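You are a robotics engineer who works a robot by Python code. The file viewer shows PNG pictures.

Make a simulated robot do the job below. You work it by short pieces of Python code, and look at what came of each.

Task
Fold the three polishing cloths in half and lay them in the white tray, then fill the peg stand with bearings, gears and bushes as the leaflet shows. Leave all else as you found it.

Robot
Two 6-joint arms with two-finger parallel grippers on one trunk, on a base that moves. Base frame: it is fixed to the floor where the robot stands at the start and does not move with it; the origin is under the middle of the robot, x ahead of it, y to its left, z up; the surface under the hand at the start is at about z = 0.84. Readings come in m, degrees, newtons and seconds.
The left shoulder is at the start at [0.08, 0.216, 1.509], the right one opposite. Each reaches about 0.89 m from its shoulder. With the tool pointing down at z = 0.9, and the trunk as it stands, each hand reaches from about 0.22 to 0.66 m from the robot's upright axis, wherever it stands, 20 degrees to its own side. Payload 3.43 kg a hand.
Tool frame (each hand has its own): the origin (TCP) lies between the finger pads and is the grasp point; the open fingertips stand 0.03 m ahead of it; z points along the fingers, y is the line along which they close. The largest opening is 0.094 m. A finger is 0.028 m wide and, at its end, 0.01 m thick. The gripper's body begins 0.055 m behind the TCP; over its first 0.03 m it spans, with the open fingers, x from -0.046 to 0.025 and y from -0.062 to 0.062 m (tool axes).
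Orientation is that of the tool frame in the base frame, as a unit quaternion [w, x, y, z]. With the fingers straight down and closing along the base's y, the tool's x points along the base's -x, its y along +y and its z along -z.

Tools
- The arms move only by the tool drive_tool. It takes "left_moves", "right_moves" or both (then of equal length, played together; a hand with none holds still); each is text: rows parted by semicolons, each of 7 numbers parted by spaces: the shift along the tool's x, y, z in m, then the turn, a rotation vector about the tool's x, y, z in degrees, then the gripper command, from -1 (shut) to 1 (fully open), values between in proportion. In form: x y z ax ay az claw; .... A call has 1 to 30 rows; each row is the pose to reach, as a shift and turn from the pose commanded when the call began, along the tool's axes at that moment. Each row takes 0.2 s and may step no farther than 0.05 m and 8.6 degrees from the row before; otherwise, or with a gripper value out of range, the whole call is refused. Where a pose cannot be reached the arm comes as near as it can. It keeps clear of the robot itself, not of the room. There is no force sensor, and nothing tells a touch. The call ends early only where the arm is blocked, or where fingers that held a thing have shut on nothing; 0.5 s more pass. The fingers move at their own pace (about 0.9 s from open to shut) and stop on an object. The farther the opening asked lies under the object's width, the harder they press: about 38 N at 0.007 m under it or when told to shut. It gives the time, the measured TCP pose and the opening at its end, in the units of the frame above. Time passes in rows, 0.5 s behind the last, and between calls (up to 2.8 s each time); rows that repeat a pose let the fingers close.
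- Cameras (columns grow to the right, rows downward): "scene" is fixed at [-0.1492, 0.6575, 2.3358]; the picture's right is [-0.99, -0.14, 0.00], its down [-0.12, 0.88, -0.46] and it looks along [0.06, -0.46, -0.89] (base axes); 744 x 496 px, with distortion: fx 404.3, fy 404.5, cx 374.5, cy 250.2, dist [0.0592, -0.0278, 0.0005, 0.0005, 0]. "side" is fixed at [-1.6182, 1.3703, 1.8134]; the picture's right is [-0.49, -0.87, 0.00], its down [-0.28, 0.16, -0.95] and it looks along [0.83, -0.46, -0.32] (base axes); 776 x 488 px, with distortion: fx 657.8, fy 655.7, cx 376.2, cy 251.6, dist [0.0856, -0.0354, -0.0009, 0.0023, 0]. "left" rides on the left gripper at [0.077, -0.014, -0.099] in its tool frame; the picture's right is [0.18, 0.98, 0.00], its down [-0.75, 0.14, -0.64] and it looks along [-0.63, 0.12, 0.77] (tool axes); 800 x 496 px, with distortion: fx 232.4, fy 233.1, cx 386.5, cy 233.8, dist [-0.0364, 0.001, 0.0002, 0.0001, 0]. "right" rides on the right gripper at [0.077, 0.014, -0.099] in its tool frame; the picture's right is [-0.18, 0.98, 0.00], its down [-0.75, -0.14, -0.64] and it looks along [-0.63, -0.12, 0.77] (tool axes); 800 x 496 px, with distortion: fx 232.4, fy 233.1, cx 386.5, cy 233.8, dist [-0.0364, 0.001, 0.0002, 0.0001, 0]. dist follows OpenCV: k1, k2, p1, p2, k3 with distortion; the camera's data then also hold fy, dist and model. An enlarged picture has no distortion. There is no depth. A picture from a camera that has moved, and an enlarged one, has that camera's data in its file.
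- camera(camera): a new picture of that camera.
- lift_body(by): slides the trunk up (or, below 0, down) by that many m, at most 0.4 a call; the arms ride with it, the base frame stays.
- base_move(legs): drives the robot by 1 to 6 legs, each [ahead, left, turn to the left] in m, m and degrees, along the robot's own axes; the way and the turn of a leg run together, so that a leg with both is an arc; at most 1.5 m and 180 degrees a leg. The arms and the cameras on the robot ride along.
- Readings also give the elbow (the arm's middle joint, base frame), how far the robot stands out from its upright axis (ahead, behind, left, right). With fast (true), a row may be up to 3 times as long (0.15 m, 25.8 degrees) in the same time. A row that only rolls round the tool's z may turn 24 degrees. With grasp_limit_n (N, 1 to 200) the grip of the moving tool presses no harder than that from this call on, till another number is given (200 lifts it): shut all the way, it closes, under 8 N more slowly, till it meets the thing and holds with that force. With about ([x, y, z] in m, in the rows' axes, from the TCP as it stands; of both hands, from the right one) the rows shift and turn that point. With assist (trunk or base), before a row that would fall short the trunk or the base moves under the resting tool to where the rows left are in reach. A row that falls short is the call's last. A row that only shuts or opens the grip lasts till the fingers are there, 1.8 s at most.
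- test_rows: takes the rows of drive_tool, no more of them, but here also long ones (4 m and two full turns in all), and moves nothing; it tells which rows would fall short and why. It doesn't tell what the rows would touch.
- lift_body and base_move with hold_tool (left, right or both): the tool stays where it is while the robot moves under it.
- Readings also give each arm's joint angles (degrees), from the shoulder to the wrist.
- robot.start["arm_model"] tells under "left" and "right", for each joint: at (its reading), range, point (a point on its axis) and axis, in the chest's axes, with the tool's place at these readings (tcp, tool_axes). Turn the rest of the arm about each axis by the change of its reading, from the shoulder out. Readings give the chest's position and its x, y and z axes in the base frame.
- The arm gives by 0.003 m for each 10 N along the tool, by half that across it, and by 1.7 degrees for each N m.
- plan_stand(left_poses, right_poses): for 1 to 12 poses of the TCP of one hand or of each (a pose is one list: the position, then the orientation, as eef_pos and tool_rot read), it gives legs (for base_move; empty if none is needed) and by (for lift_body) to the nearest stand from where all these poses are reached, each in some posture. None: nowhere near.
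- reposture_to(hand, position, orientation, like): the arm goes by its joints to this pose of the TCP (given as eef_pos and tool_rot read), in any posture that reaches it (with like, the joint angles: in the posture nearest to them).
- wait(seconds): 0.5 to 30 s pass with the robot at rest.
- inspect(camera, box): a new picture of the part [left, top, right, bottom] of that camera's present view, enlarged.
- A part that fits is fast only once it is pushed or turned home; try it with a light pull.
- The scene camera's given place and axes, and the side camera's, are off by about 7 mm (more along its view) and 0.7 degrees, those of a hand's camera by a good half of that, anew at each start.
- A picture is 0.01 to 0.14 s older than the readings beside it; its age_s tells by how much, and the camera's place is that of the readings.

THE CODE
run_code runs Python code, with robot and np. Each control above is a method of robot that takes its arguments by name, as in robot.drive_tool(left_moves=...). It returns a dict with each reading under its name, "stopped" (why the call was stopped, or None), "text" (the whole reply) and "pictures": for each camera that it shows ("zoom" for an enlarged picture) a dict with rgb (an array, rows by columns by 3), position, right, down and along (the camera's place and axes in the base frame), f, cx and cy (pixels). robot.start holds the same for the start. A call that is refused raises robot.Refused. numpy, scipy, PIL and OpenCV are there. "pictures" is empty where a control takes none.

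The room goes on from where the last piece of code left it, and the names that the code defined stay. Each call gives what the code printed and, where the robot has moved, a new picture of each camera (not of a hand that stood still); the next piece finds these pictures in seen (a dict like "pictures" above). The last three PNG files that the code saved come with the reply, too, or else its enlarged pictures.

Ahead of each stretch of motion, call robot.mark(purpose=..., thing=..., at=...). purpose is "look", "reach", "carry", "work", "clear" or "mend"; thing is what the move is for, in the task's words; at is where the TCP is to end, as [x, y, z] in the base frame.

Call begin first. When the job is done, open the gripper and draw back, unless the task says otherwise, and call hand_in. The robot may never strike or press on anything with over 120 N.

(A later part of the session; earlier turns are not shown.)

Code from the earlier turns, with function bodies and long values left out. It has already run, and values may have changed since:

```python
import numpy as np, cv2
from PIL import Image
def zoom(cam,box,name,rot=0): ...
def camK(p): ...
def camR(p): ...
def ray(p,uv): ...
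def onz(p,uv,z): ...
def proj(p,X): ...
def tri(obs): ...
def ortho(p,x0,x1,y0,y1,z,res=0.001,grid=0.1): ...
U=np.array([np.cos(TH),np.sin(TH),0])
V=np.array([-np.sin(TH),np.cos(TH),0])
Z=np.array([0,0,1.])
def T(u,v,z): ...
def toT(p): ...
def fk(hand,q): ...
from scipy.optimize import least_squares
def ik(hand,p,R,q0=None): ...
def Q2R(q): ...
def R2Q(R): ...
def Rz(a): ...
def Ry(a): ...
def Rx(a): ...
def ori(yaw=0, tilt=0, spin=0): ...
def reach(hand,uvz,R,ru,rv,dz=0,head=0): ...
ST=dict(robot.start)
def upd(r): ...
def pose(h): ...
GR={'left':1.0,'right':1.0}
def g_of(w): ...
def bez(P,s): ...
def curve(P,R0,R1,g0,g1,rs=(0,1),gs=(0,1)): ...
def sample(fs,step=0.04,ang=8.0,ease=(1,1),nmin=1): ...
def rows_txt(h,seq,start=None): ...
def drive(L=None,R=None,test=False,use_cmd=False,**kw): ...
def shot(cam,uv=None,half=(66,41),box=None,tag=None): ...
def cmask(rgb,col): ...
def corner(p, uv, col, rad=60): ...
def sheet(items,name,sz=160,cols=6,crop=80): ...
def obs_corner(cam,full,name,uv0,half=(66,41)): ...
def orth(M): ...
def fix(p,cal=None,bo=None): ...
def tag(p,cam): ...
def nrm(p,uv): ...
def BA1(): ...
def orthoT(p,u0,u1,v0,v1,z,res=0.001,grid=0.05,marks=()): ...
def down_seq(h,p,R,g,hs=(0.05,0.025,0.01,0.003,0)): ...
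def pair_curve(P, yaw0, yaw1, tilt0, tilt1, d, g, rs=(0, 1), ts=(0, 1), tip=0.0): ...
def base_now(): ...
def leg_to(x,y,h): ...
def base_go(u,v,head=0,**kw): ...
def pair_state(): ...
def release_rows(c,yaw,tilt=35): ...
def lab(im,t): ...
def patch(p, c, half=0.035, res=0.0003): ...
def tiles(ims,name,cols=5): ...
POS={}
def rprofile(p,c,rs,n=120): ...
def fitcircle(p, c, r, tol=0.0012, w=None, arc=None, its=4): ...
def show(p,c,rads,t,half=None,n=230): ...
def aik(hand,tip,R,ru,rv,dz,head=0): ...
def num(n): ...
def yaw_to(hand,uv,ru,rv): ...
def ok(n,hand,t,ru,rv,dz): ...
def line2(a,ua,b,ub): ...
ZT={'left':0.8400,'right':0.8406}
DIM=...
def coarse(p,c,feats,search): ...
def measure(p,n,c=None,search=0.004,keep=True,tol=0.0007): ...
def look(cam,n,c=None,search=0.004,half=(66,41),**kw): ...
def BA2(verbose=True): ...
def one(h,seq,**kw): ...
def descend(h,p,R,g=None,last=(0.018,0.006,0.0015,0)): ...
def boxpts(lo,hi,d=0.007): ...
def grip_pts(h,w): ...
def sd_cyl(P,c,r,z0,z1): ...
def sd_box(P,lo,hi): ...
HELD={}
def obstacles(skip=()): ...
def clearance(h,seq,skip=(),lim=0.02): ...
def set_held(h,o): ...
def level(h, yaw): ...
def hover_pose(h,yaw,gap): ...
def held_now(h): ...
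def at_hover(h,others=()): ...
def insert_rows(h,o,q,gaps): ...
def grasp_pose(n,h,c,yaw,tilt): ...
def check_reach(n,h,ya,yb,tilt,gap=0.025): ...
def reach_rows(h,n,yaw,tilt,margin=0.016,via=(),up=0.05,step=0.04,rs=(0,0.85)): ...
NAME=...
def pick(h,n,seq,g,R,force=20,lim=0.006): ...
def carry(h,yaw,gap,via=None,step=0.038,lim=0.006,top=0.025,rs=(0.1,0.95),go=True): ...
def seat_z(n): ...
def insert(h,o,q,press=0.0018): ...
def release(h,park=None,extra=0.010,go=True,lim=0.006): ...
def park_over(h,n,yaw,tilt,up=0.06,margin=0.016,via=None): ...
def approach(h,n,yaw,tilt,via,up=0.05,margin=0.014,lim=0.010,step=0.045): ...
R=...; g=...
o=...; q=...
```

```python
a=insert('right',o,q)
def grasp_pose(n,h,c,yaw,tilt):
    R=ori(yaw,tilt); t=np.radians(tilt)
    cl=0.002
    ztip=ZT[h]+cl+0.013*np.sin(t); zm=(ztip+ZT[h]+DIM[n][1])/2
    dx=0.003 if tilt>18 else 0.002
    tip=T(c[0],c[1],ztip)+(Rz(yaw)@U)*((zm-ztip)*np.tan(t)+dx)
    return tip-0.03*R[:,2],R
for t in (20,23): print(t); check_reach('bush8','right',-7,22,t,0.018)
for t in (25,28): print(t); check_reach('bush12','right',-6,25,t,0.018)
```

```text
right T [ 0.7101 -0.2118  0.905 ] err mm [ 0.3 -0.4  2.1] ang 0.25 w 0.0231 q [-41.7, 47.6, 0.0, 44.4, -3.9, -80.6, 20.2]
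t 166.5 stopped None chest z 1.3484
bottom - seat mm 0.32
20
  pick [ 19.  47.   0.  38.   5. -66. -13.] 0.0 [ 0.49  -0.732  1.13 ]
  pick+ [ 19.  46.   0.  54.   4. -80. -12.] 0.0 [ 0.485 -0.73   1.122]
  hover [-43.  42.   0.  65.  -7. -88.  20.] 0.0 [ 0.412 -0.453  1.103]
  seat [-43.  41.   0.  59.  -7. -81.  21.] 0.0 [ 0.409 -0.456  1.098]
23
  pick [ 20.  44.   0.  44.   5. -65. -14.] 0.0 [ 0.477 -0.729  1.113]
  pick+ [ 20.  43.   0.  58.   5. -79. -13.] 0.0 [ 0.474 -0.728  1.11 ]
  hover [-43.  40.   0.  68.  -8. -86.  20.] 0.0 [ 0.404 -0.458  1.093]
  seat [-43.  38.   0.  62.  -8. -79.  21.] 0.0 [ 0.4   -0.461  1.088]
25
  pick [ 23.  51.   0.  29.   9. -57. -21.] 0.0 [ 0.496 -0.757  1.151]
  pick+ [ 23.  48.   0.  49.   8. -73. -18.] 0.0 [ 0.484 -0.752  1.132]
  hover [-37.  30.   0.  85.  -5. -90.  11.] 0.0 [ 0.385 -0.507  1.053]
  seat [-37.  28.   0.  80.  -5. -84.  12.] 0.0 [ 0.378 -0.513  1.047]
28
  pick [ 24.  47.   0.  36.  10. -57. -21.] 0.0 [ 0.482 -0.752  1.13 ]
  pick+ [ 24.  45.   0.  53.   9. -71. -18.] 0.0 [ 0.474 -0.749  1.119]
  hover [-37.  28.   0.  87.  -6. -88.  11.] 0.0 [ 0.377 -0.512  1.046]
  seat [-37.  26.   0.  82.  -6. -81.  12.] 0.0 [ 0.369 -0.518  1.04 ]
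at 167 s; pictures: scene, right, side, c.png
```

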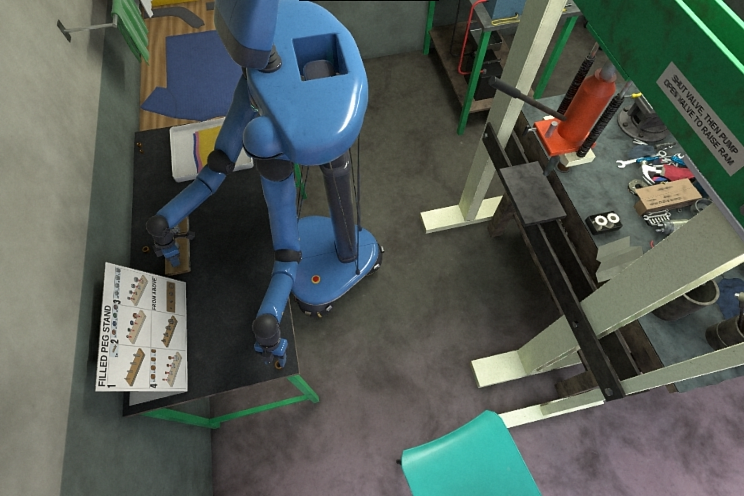

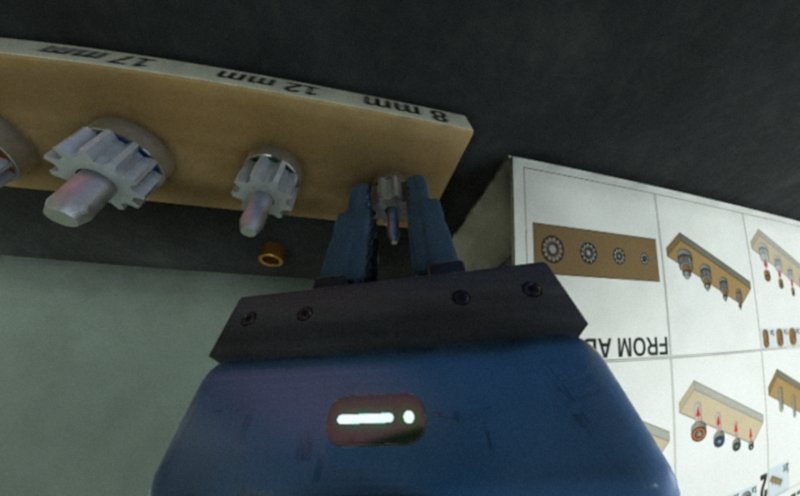

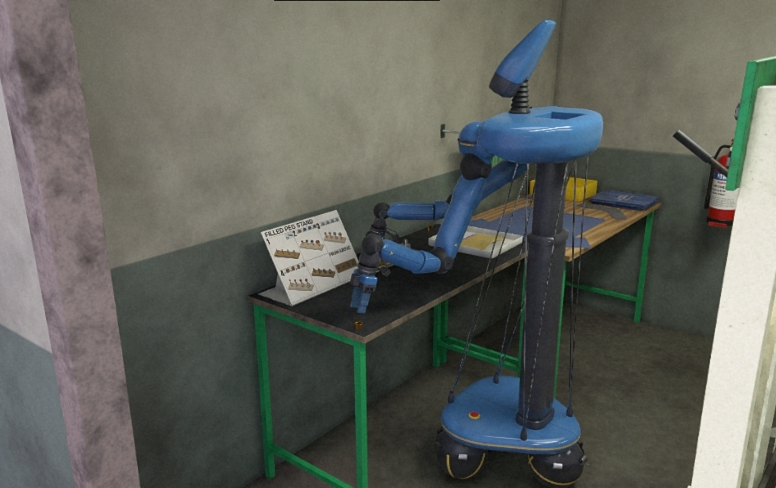

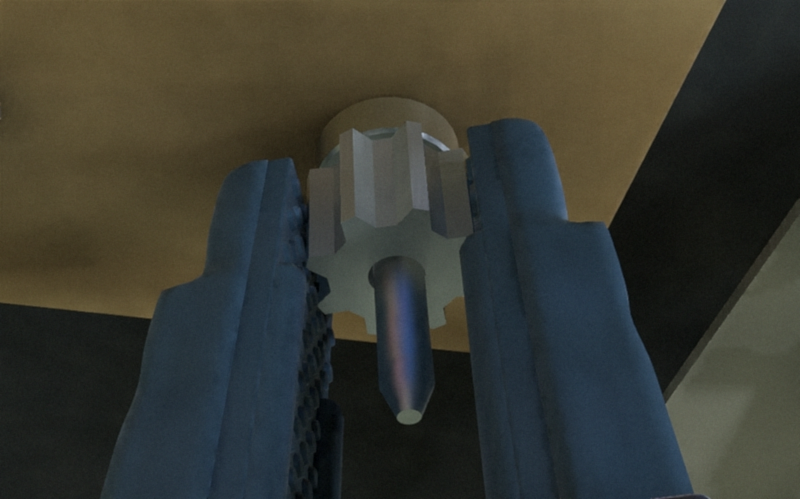

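```python
if release('right'):
    p0,_=pose('right')
    if approach('right','bush8',-6,21,[p0+0.03*U-0.08*V+0.025*Z,T(0.80,-0.60,0.975),T(0.84,-0.82,0.965)],margin=0.013):
        x=look('right','bush12',search=0.003); POS['bush12']=x['c'].copy()
        g,R=grasp_pose('bush8','right',POS['bush8'],-6,21); clearance('right',descend('right',g,R),skip=('bush8',))
```

```text
right clearance mm: {'fing-gear12': (np.float64(19.4), 0)}
every row is in reach
5 rows
right T [ 0.7093 -0.2111  0.9634] err mm [-0.5  0.3  0.1] ang 0.40 w 0.035 q [-41.9, 47.9, 0.0, 54.4, -4.2, -91.3, 19.5]
t 168.3 stopped None chest z 1.3483
right clearance mm: {'body-wall': (np.float64(16.2), 16), 'fing-wall': (np.float64(19.6), 16)}
every row is in reach
right T [ 0.8552 -0.8452  0.923 ] err mm [-0.  -1.2 -2.3] ang 0.21 w 0.0252 q [19.8, 44.7, 0.0, 51.4, 5.3, -75.7, -14.0]
t 172.1 stopped None chest z 1.3483
bush8 right c [ 0.8614 -0.8443  0.8551] d [0.  0.3] r [3.97] q [0.89]
bush12 right c [ 0.872  -0.8878  0.855 ] d [0.1 0.2] r [5.94] q [0.88]
right clearance mm: {'fing-wall': (np.float64(19.5), 1), 'body-wall': (np.float64(16.2), 1), 'fing-bush12': (np.float64(9.2), 3)}
at 172 s; pictures: scene, right, side, a.png
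```

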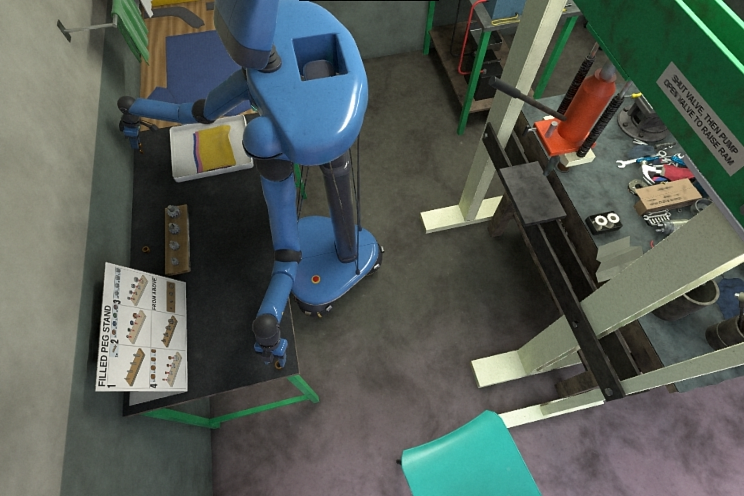

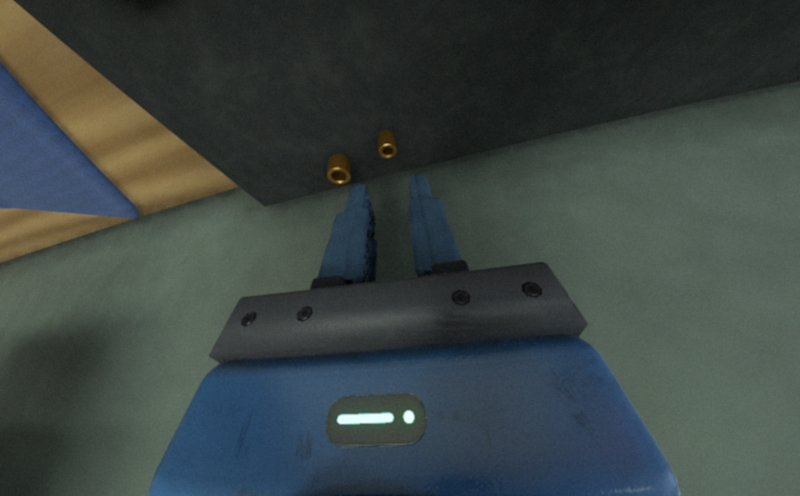

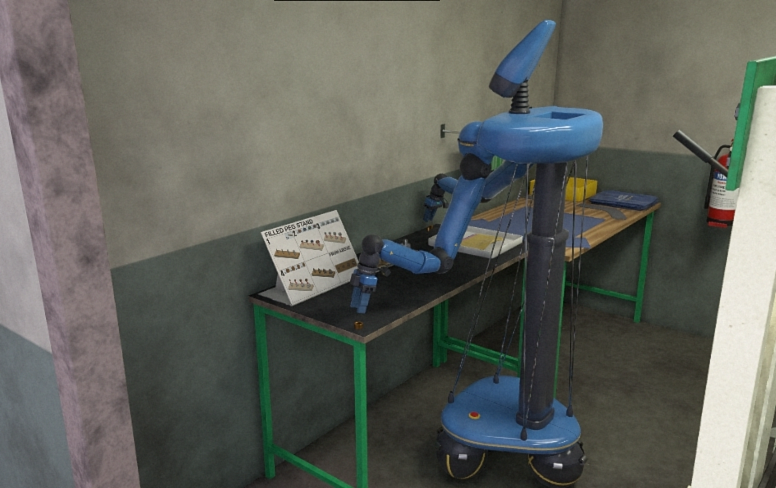

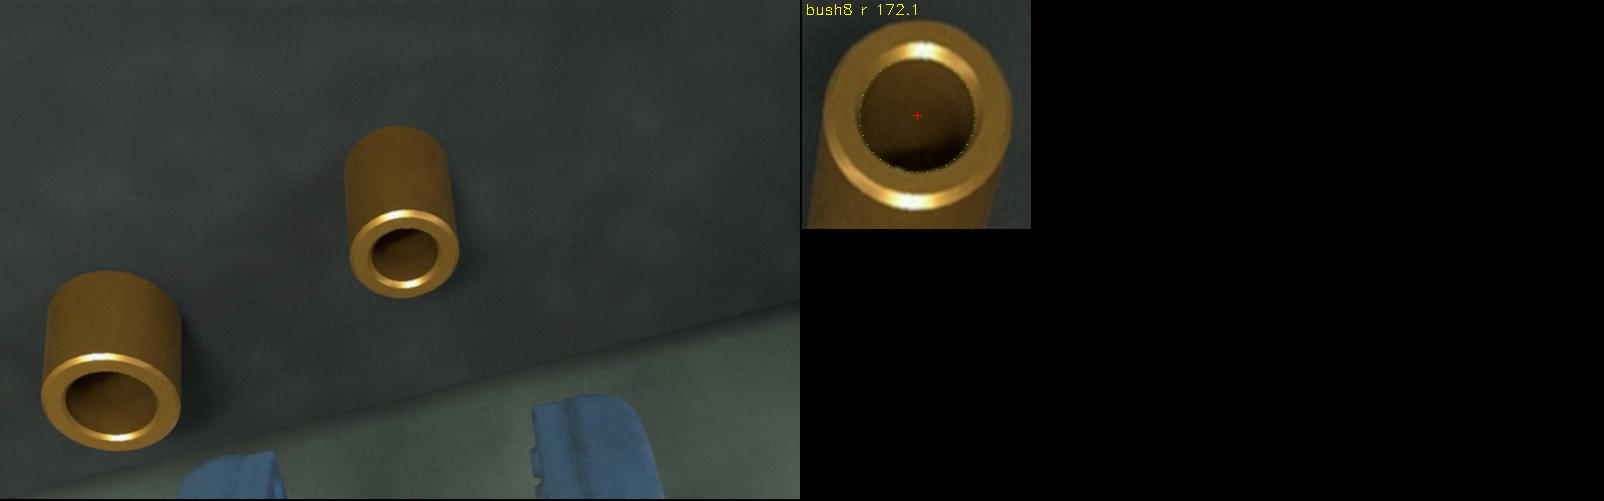

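```python
o=pick('right','bush8',descend('right',g,R),g,R,force=14,lim=0.007)
```

```text
right clearance mm: {'fing-wall': (np.float64(19.5), 1), 'body-wall': (np.float64(16.2), 1), 'fing-bush12': (np.float64(9.2), 3)}
every row is in reach
right T [ 0.8557 -0.8432  0.8751] err mm [ 0.5  0.5 -0.2] ang 0.19 w 0.0123 q [19.6, 46.1, 0.0, 40.2, 5.4, -65.9, -14.8]
t 175.2 stopped None chest z 1.3484
bush8 right c [ 0.8614 -0.8438  0.8551] d [0.  0.5] r [3.9] q [0.79]
in hand [ 1.9 -0.1 20.7]
at 175 s; pictures: scene, right, side, a.png
```

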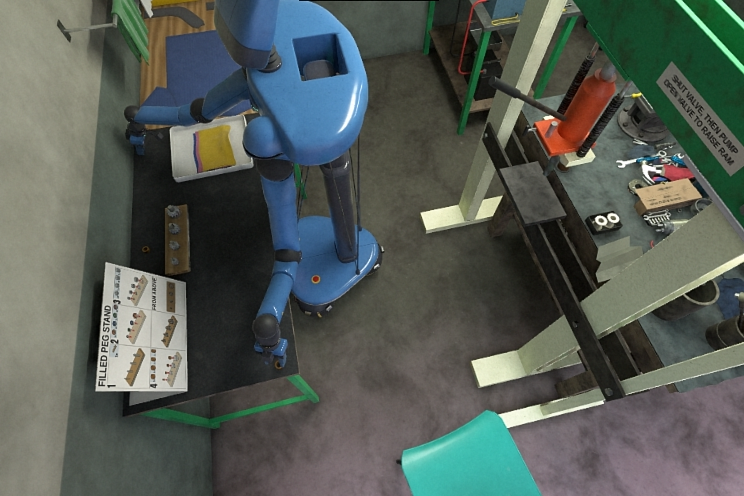

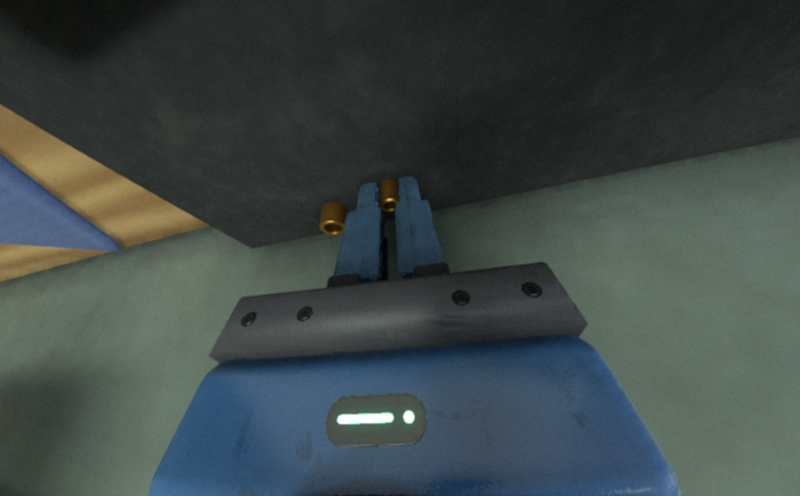

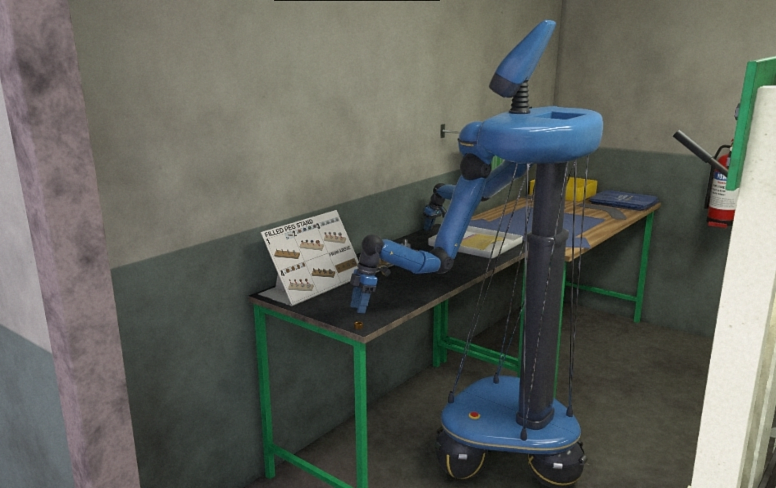

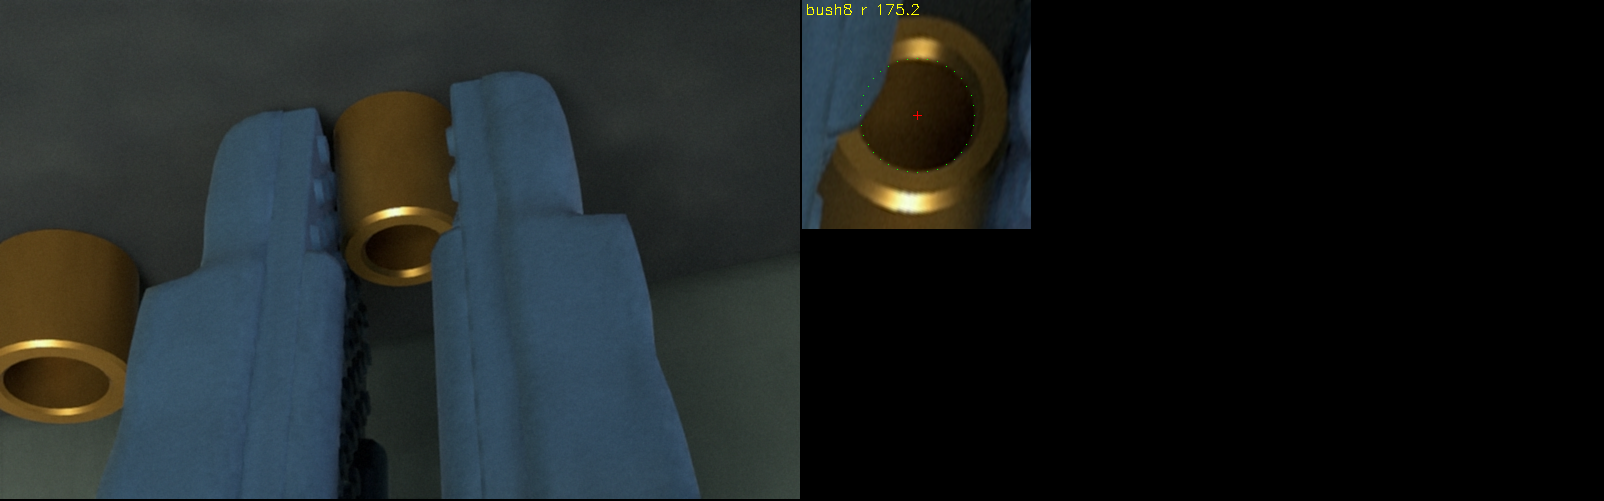

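```python
p0,_=pose('right')
via=[p0+0.06*Z,p0+0.10*Z+0.03*V-0.02*U,T(0.78,-0.55,0.985),T(0.72,-0.28,0.99),T(0.709,-0.212,0.985)]
if carry('right',22,0.018,via=via,step=0.044,lim=0.008,rs=(0.12,0.95)): o,q,oo=at_hover('right')
```

```text
18 rows
right clearance mm: {'fing-bush12': (np.float64(19.3), 0), 'body-wall': (np.float64(16.5), 0), 'part-p8': (np.float64(18.0), 17)}
every row is in reach
right T [ 0.7085 -0.2117  0.9636] err mm [ 0.3  0.6 -1.4] ang 0.37 w 0.0123 q [-43.0, 41.2, 0.0, 65.3, -7.5, -87.0, 20.4]
t 179.4 stopped None chest z 1.3483
bush8 right c [ 0.7139 -0.2097  0.9436] d [-147.5  634.7] r [3.93] q [0.57]
   slip mm [0.09 0.08 0.  ] dr 0.035
p8 right c [ 0.7133 -0.2101  0.912 ] d [-0.2  0.1] r [1.55] q [0.72]
   peg - part mm [-0.63 -0.42]
at 179 s; pictures: scene, right, side, a.png, b.png
```

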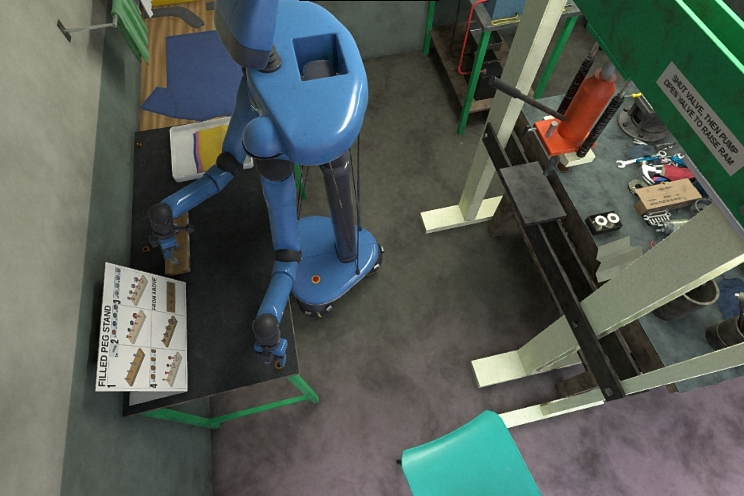

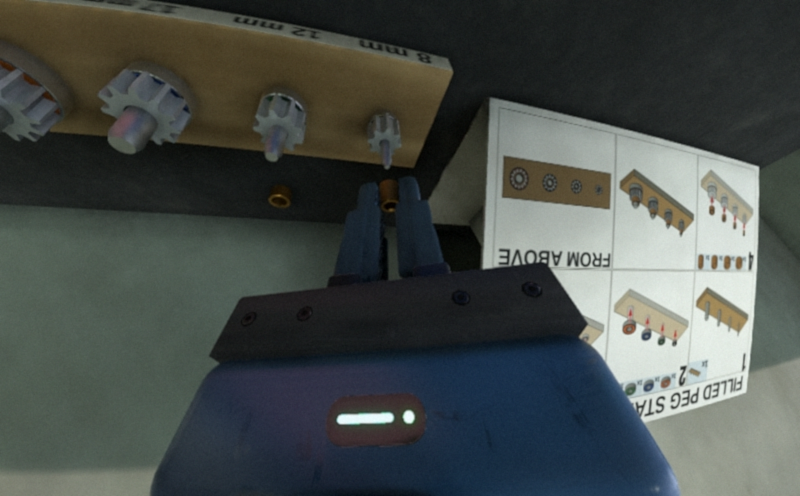

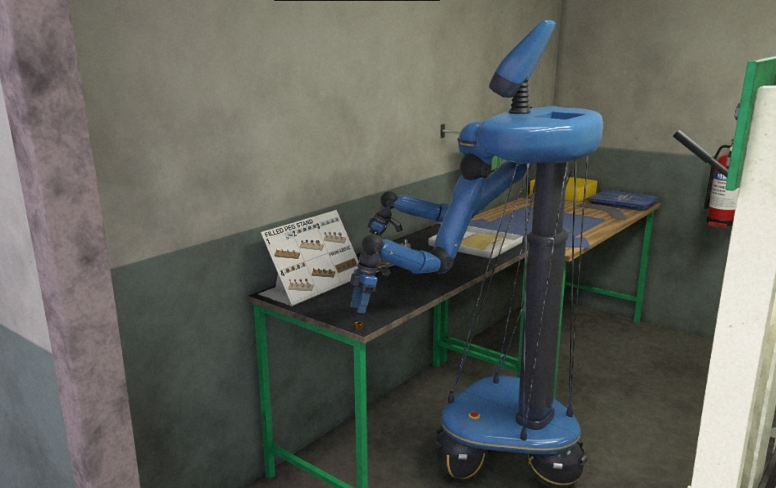

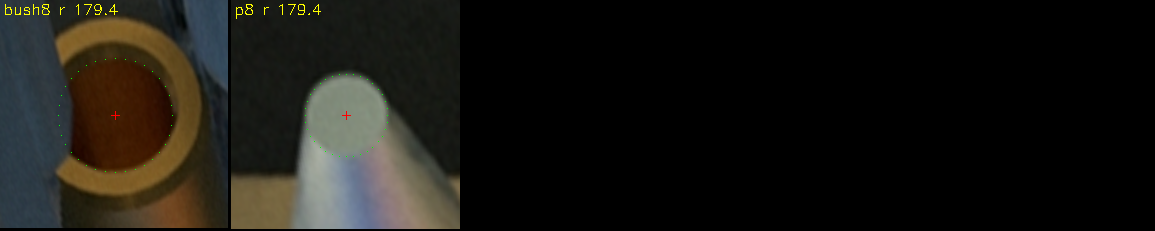

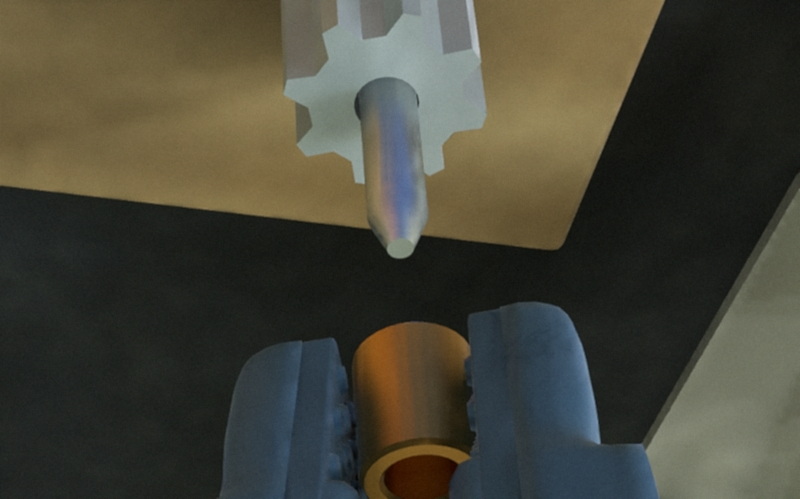

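```python
a=insert('right',o,q,press=0.0015)
```

```text
right T [ 0.7081 -0.2119  0.923 ] err mm [0.3 0.4 2.3] ang 0.33 w 0.0123 q [-42.9, 39.9, 0.0, 60.3, -7.4, -80.2, 21.3]
t 181.1 stopped None chest z 1.3484
bottom - seat mm 0.82
at 181 s; pictures: scene, right, side, c.png
```

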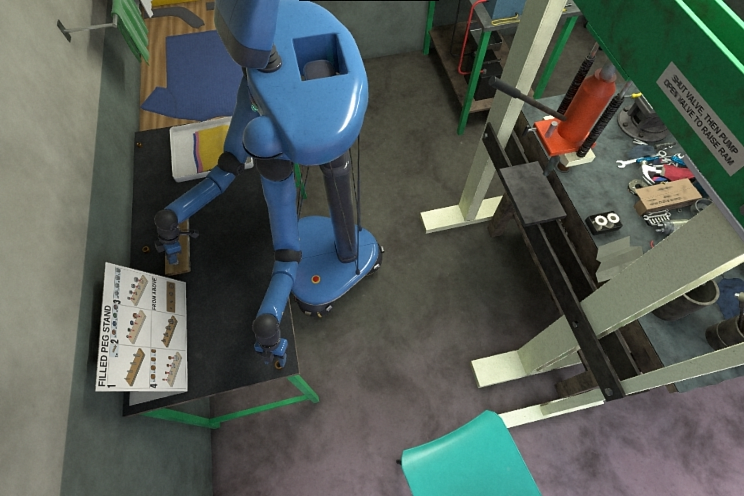

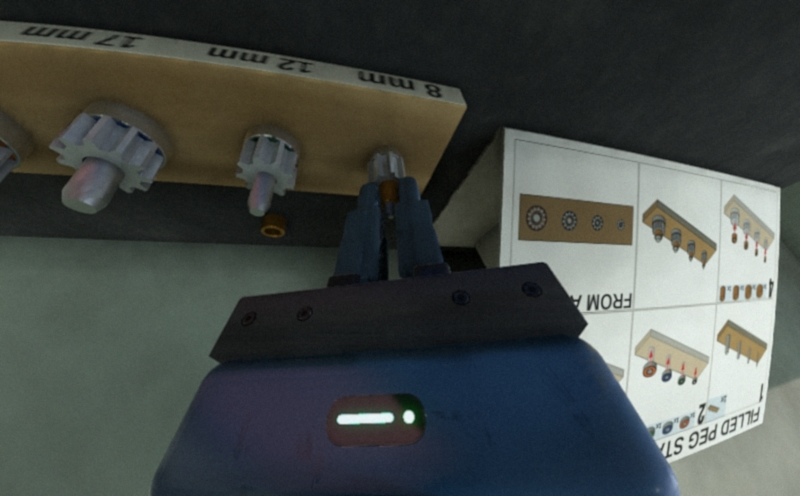

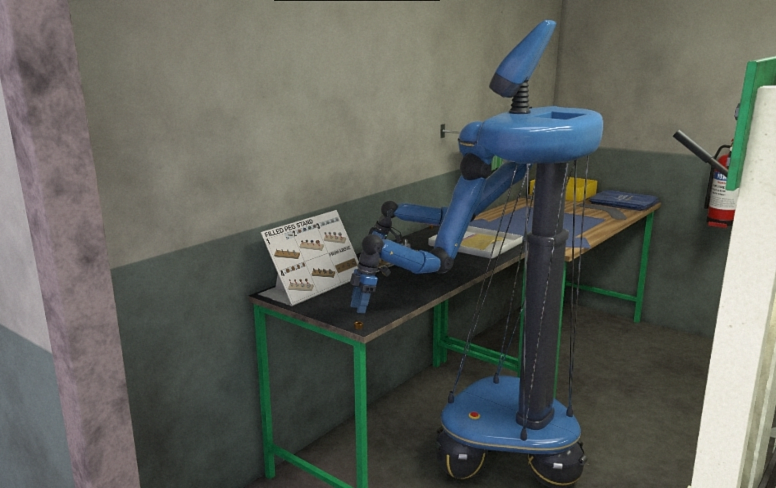

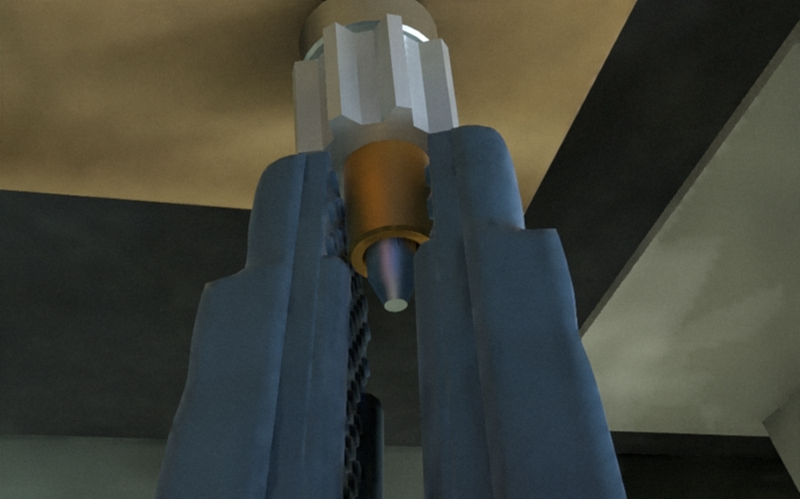

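```python
if release('right'):
    b=shot('right',(385,150),half=(66,41)); Image.fromarray(b['rgb']).save('c.png')
    p0,_=pose('right')
    if approach('right','bush12',-5,26,[p0+0.03*U-0.08*V+0.025*Z,T(0.80,-0.62,0.975),T(0.84,-0.86,0.965)],margin=0.013,lim=0.006):
        g,R=grasp_pose('bush12','right',POS['bush12'],-5,26); clearance('right',descend('right',g,R),skip=('bush12',))
        w=shot('right',box=[230,120,470,269]); Image.fromarray(orthoT(fix(w),0.84,0.93,-0.96,-0.82,0.8403,0.0002,grid=0.01)).save('b.png')
```

```text
right clearance mm: {}
every row is in reach
4 rows
right T [ 0.7082 -0.2121  0.9624] err mm [0.4 0.1 0.5] ang 0.50 w 0.0231 q [-42.7, 40.9, 0.0, 65.7, -6.8, -86.7, 20.4]
t 182.8 stopped None chest z 1.3483
right clearance mm: {'fing-wall': (np.float64(9.4), 17), 'body-wall': (np.float64(14.8), 17)}
every row is in reach
right T [ 0.8662 -0.8874  0.9279] err mm [ 2.6 -0.3  2.6] ang 0.20 w 0.029 q [23.6, 47.4, 0.0, 46.0, 8.6, -68.6, -20.0]
t 186.8 stopped None chest z 1.3483
bush12 right c [ 0.8722 -0.8878  0.855 ] d [0.2 0. ] r [5.96] q [0.9]
right clearance mm: {'fing-wall': (np.float64(7.4), 0), 'body-wall': (np.float64(13.0), 0)}
at 187 s; pictures: scene, right, side, c.png, a.png, b.png
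```

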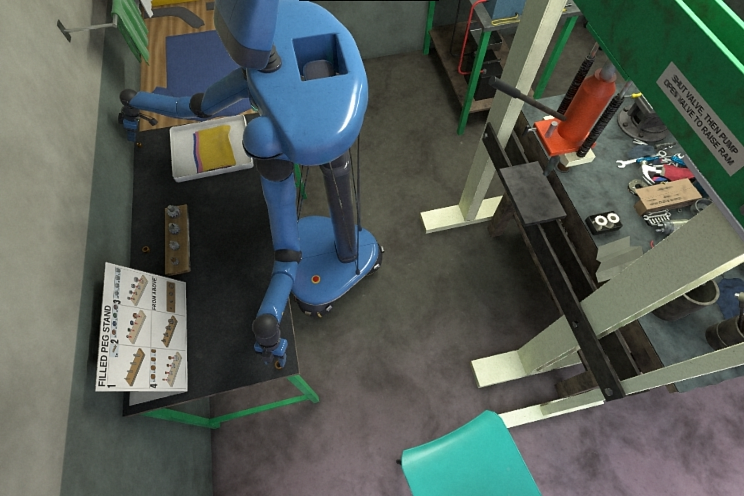

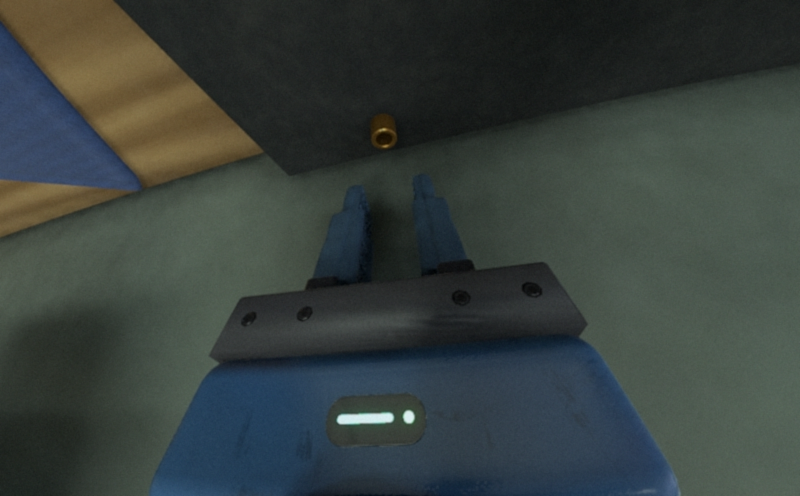

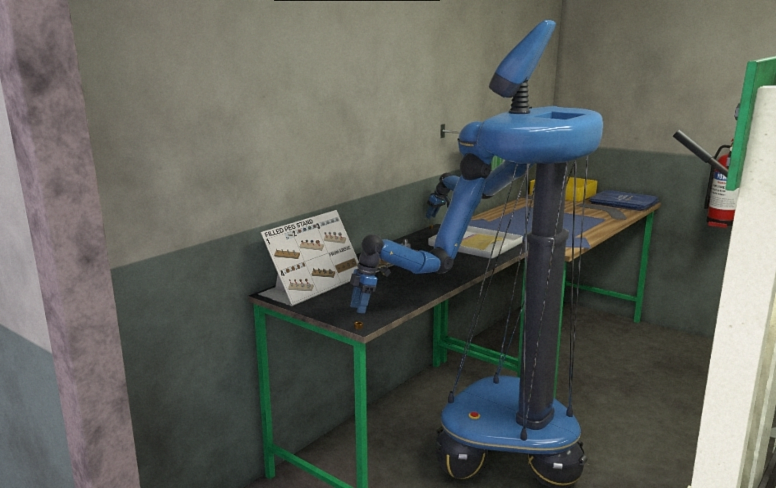

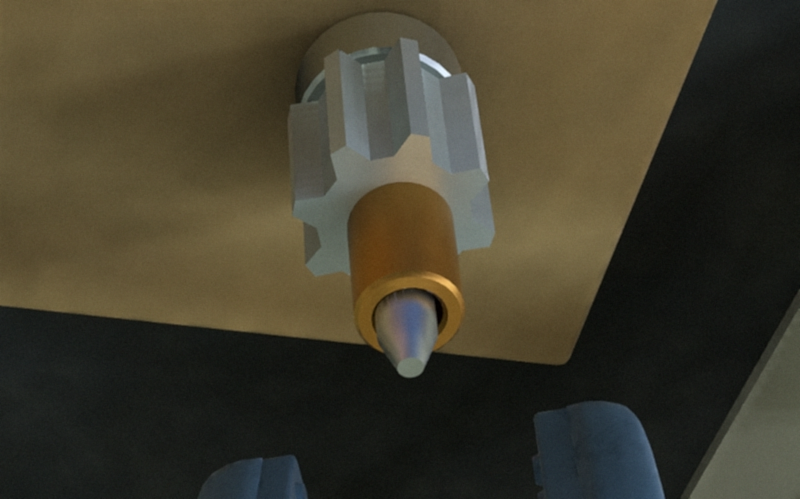

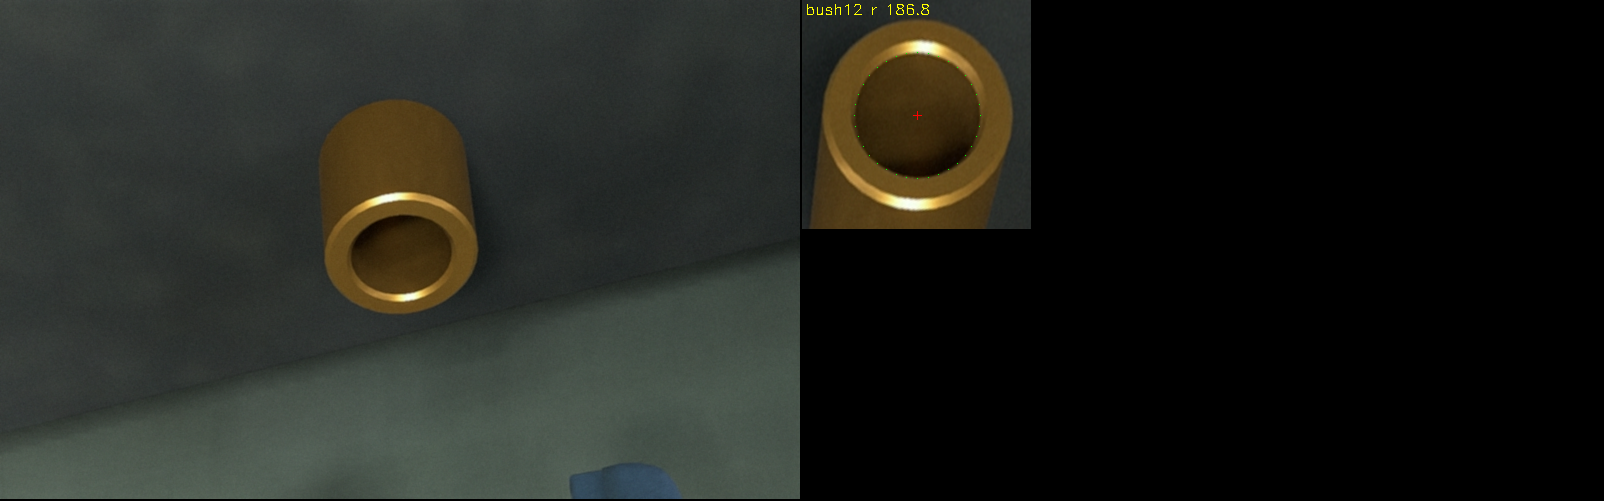

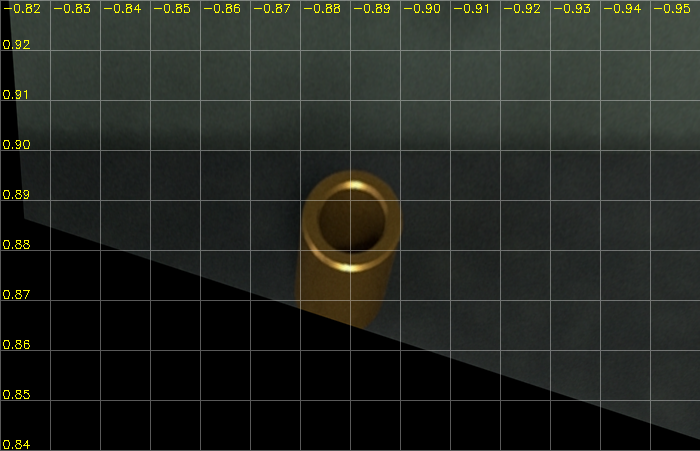

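```python
o=pick('right','bush12',descend('right',g,R),g,R,force=15,lim=0.006)
```

```text
right clearance mm: {'fing-wall': (np.float64(7.4), 0), 'body-wall': (np.float64(13.0), 0)}
every row is in reach
right T [ 0.8635 -0.8868  0.8746] err mm [-0.4  0.3 -0.7] ang 0.20 w 0.0171 q [23.7, 49.4, 0.0, 32.3, 9.6, -57.2, -22.2]
t 189.2 stopped None chest z 1.3483
bush12 right c [ 0.8729 -0.8877  0.855 ] d [0.7 0. ] r [5.85] q [0.82]
in hand [ 0.1 -0.1 21.7]
at 189 s; pictures: scene, right, side, a.png
```

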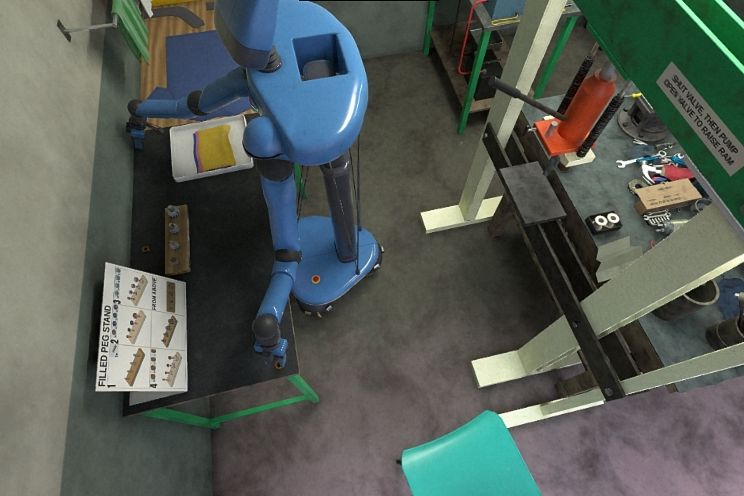

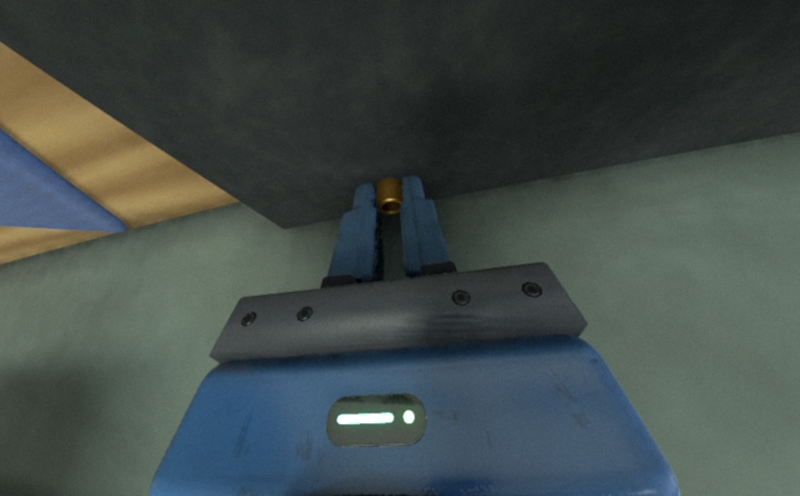

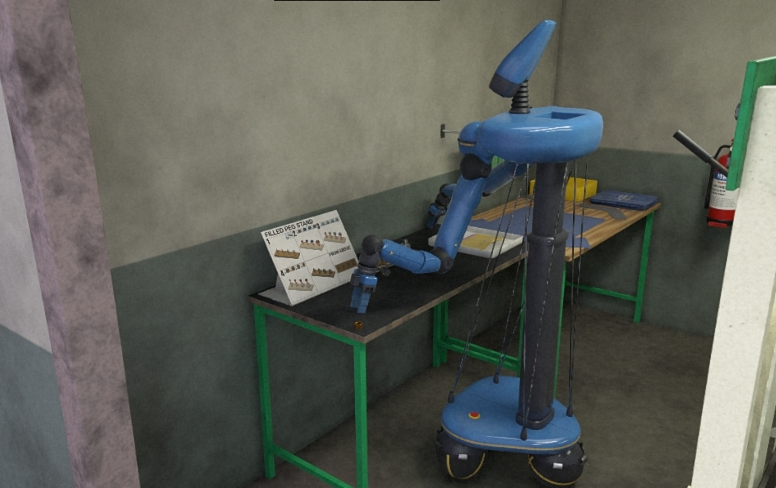

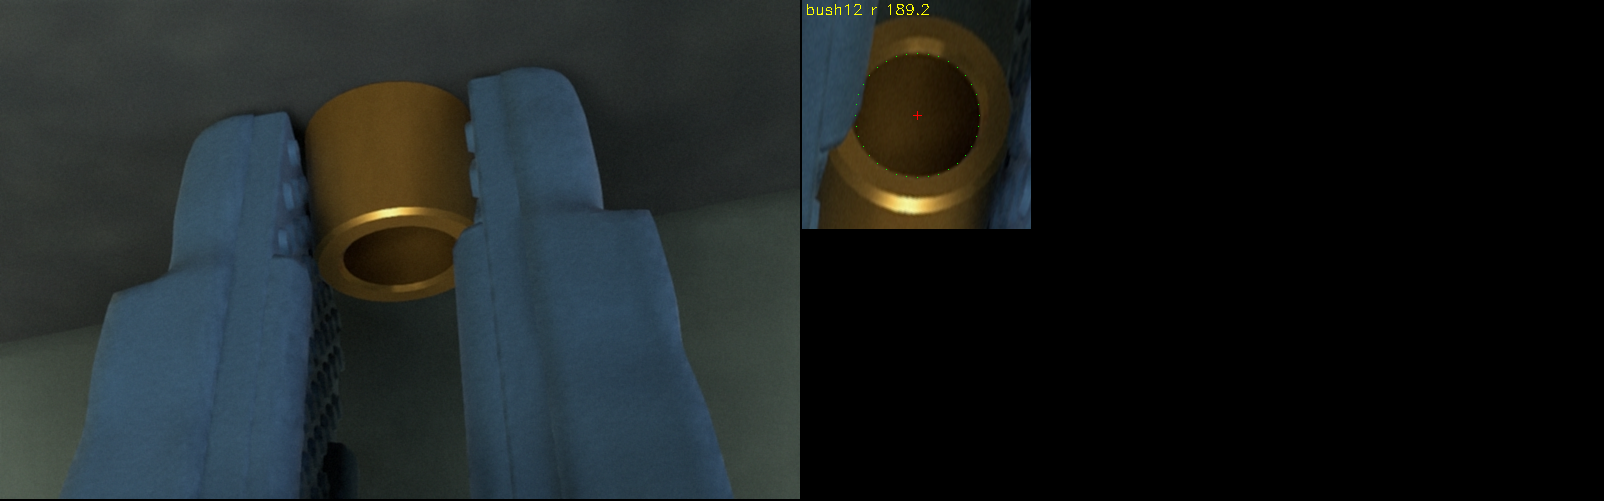

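```python
def tilt_check(o,n):
    f=fix(o['p']); c=o['c']; D,hh=DIM[n]; R=o['p']['tool'][1]; fw=toT(-R[:,0]); a0=np.degrees(np.arctan2(-fw[1],-fw[0]))
    im=cv2.resize(o['p']['rgb'],None,fx=2,fy=2,interpolation=cv2.INTER_CUBIC)
    for z,r_ in ((c[2]-hh+0.0006,D/2),(c[2]-0.0002,D/2)):
        for a in np.arange(0,360,6):
            uv=proj(f,T(c[0]+r_*np.cos(np.radians(a)),c[1]+r_*np.sin(np.radians(a)),z))*2+0.5; cv2.circle(im,(int(round(uv[0])),int(round(uv[1]))),1,(0,255,0),-1)
    uv=proj(f,T(*c))*2; x=int(uv[0]); y=int(uv[1])
    return im[max(0,y-450):y+150,x-300:x+300]
o8=[x for x in [HELD['right']['o']]][0]
Image.fromarray(tilt_check(o,'bush12')).save('a.png')
```

```text
at 189 s; pictures: a.png
```

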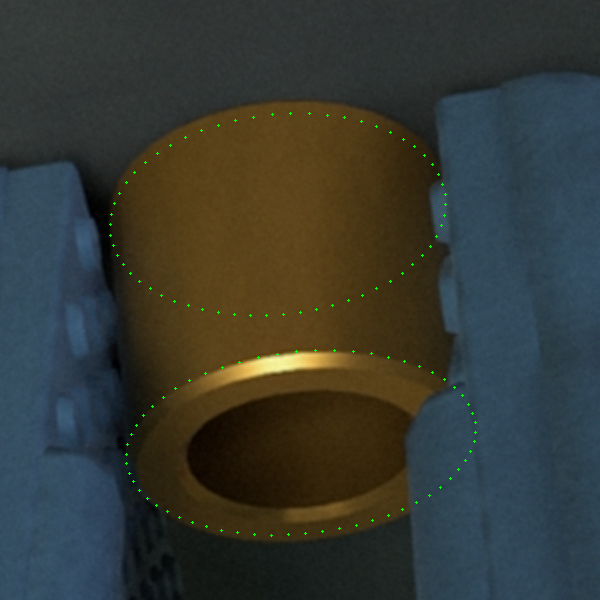

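```python
def bottom_fit(p,c,D,z=0.8409):
    f=fix(p); d=toT(f['position'])-c; a0=np.degrees(np.arctan2(d[1],d[0]))
    rs=np.arange(D/2-0.002,D/2+0.0025,0.00002); th,im,ok=rprofile(f,(c[0],c[1],z),rs)
    m=np.abs((np.degrees(th)-a0+180)%360-180)<50
    s=-np.gradient(im@np.array([1,0,-1.]),axis=1); s=cv2.GaussianBlur(s.astype(np.float32),(0,0),sigmaX=3,sigmaY=0.5)
    rr=rs[s.argmax(1)][m]; pts=np.c_[c[0]+rr*np.cos(th[m]),c[1]+rr*np.sin(th[m])]
    return least_squares(lambda x:np.hypot(pts[:,0]-x[0],pts[:,1]-x[1])-D/2,c[:2],loss='cauchy',f_scale=0.0001,x_scale=0.001).x
ow=measure(w,'bush12',search=0.002)
for nm,x in (('hover',ow),('grasp',o)):
    f=fix(x['p']); d=toT(f['position'])-x['c']; tn=d[0]/d[2]
    print(nm,'bottom',bottom_fit(x['p'],x['c'],0.018).round(5),'top u at z=.855/.8555/.856',[round(x['c'][0]+tn*(z-x['c'][2]),5) for z in(.855,.8555,.856)],'tan',round(tn,2))
```

```text
bush12 right c [ 0.8721 -0.8878  0.855 ] d [-0.1  0. ] r [5.93] q [0.93]
hover bottom [ 0.87403 -0.8885 ] top u at z=.855/.8555/.856 [np.float64(0.87219), np.float64(0.87173), np.float64(0.87126)] tan -0.93
grasp bottom [ 0.87161 -0.88746] top u at z=.855/.8555/.856 [np.float64(0.87299), np.float64(0.87217), np.float64(0.87135)] tan -1.64
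at 189 s; pictures: none, as the robot has not moved
```

```python
DIM['bush12']=(0.018,0.0156)
o=measure(o['p'],'bush12',[0.8717,-0.8877,0.8558],search=0.002); set_held('right',o)
p0,_=pose('right')
via=[p0+0.06*Z-0.012*U,p0+0.10*Z+0.03*V-0.03*U,T(0.78,-0.58,0.985),T(0.715,-0.35,0.99),T(0.705,-0.287,0.985)]
if carry('right',25,0.018,via=via,step=0.044,lim=0.008,rs=(0.12,0.95)): o,q,oo=at_hover('right',('p17',))
```

```text
bush12 right c [ 0.8717 -0.8875  0.8558] d [-0.5  0.3] r [5.79] q [0.82]
in hand [ 0.9 -0.  20.5]
17 rows
right clearance mm: {'fing-wall': (np.float64(12.8), 0), 'body-wall': (np.float64(17.9), 0), 'part-p12': (np.float64(18.0), 16)}
every row is in reach
right T [ 0.7062 -0.286   0.9663] err mm [ 0.6  1.  -0.3] ang 0.23 w 0.0171 q [-37.3, 29.5, 0.0, 85.3, -5.6, -89.3, 11.3]
t 193.0 stopped None chest z 1.3483
bush12 right c [ 0.7138 -0.2827  0.9475] d [-158.5  605.1] r [5.75] q [0.66]
   slip mm [ 0.03 -0.05  0.  ] dr -0.046
p12 right c [ 0.7127 -0.2832  0.9142] d [-0.4  0.3] r [3.51] q [0.75]
   peg - part mm [-1.03 -0.54]
p17 right c [ 0.7125 -0.3629  0.916 ] d [-0.3  0.5] r [5.97] q [0.92]
at 193 s; pictures: scene, right, side, a.png, b.png
```

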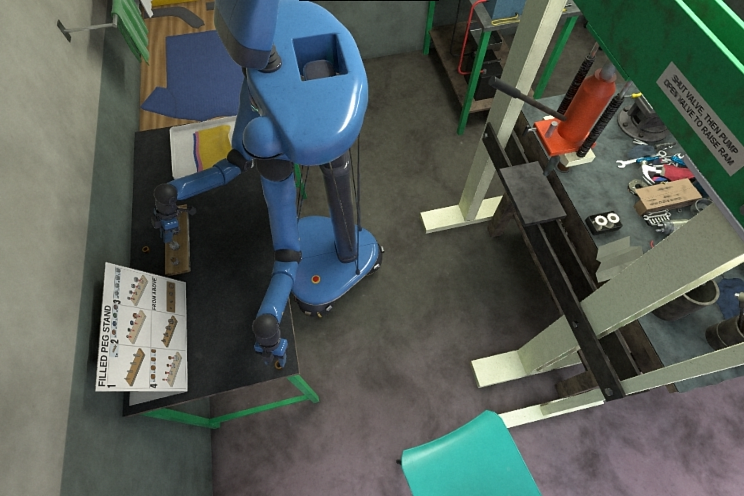

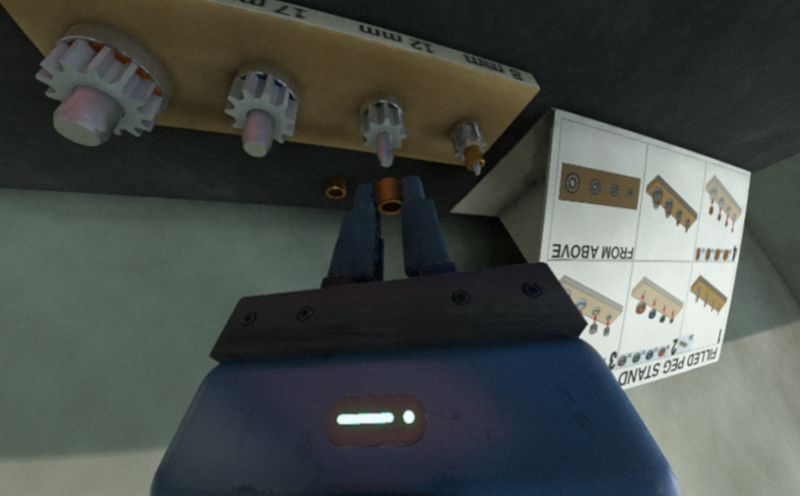

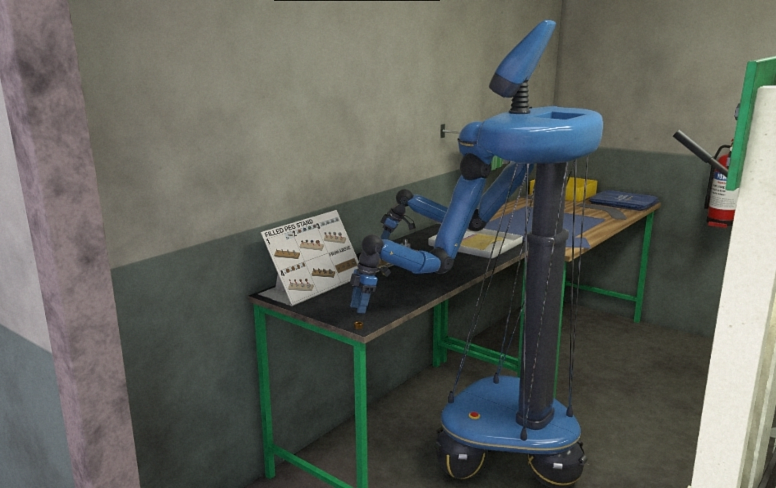

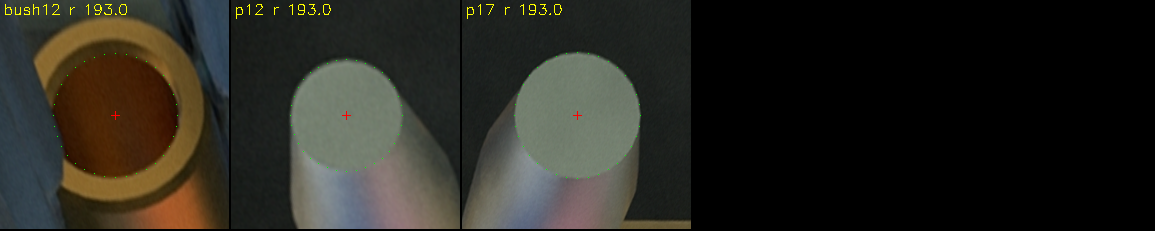

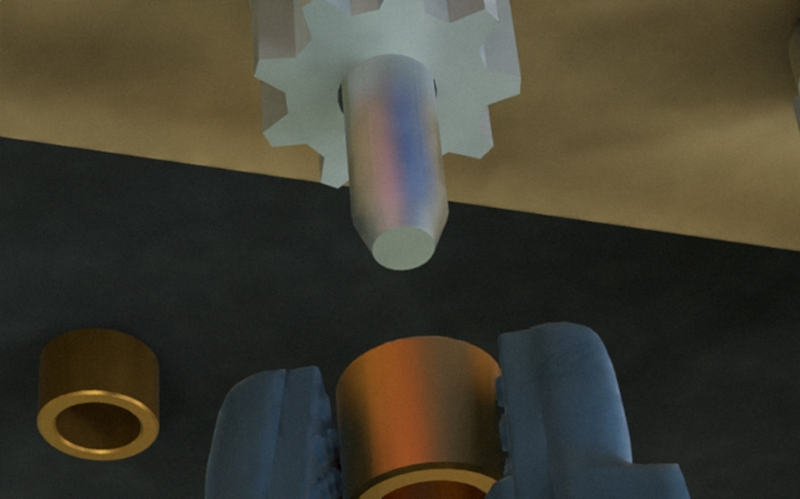

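```python
a=insert('right',o,q,press=0.0015)
```

```text
right T [ 0.7054 -0.2872  0.9246] err mm [ 0.2 -0.6  1.5] ang 0.32 w 0.0171 q [-37.1, 27.3, 0.0, 81.1, -5.3, -82.5, 11.8]
t 194.8 stopped None chest z 1.3484
bottom - seat mm 0.03
at 195 s; pictures: scene, right, side, c.png
```

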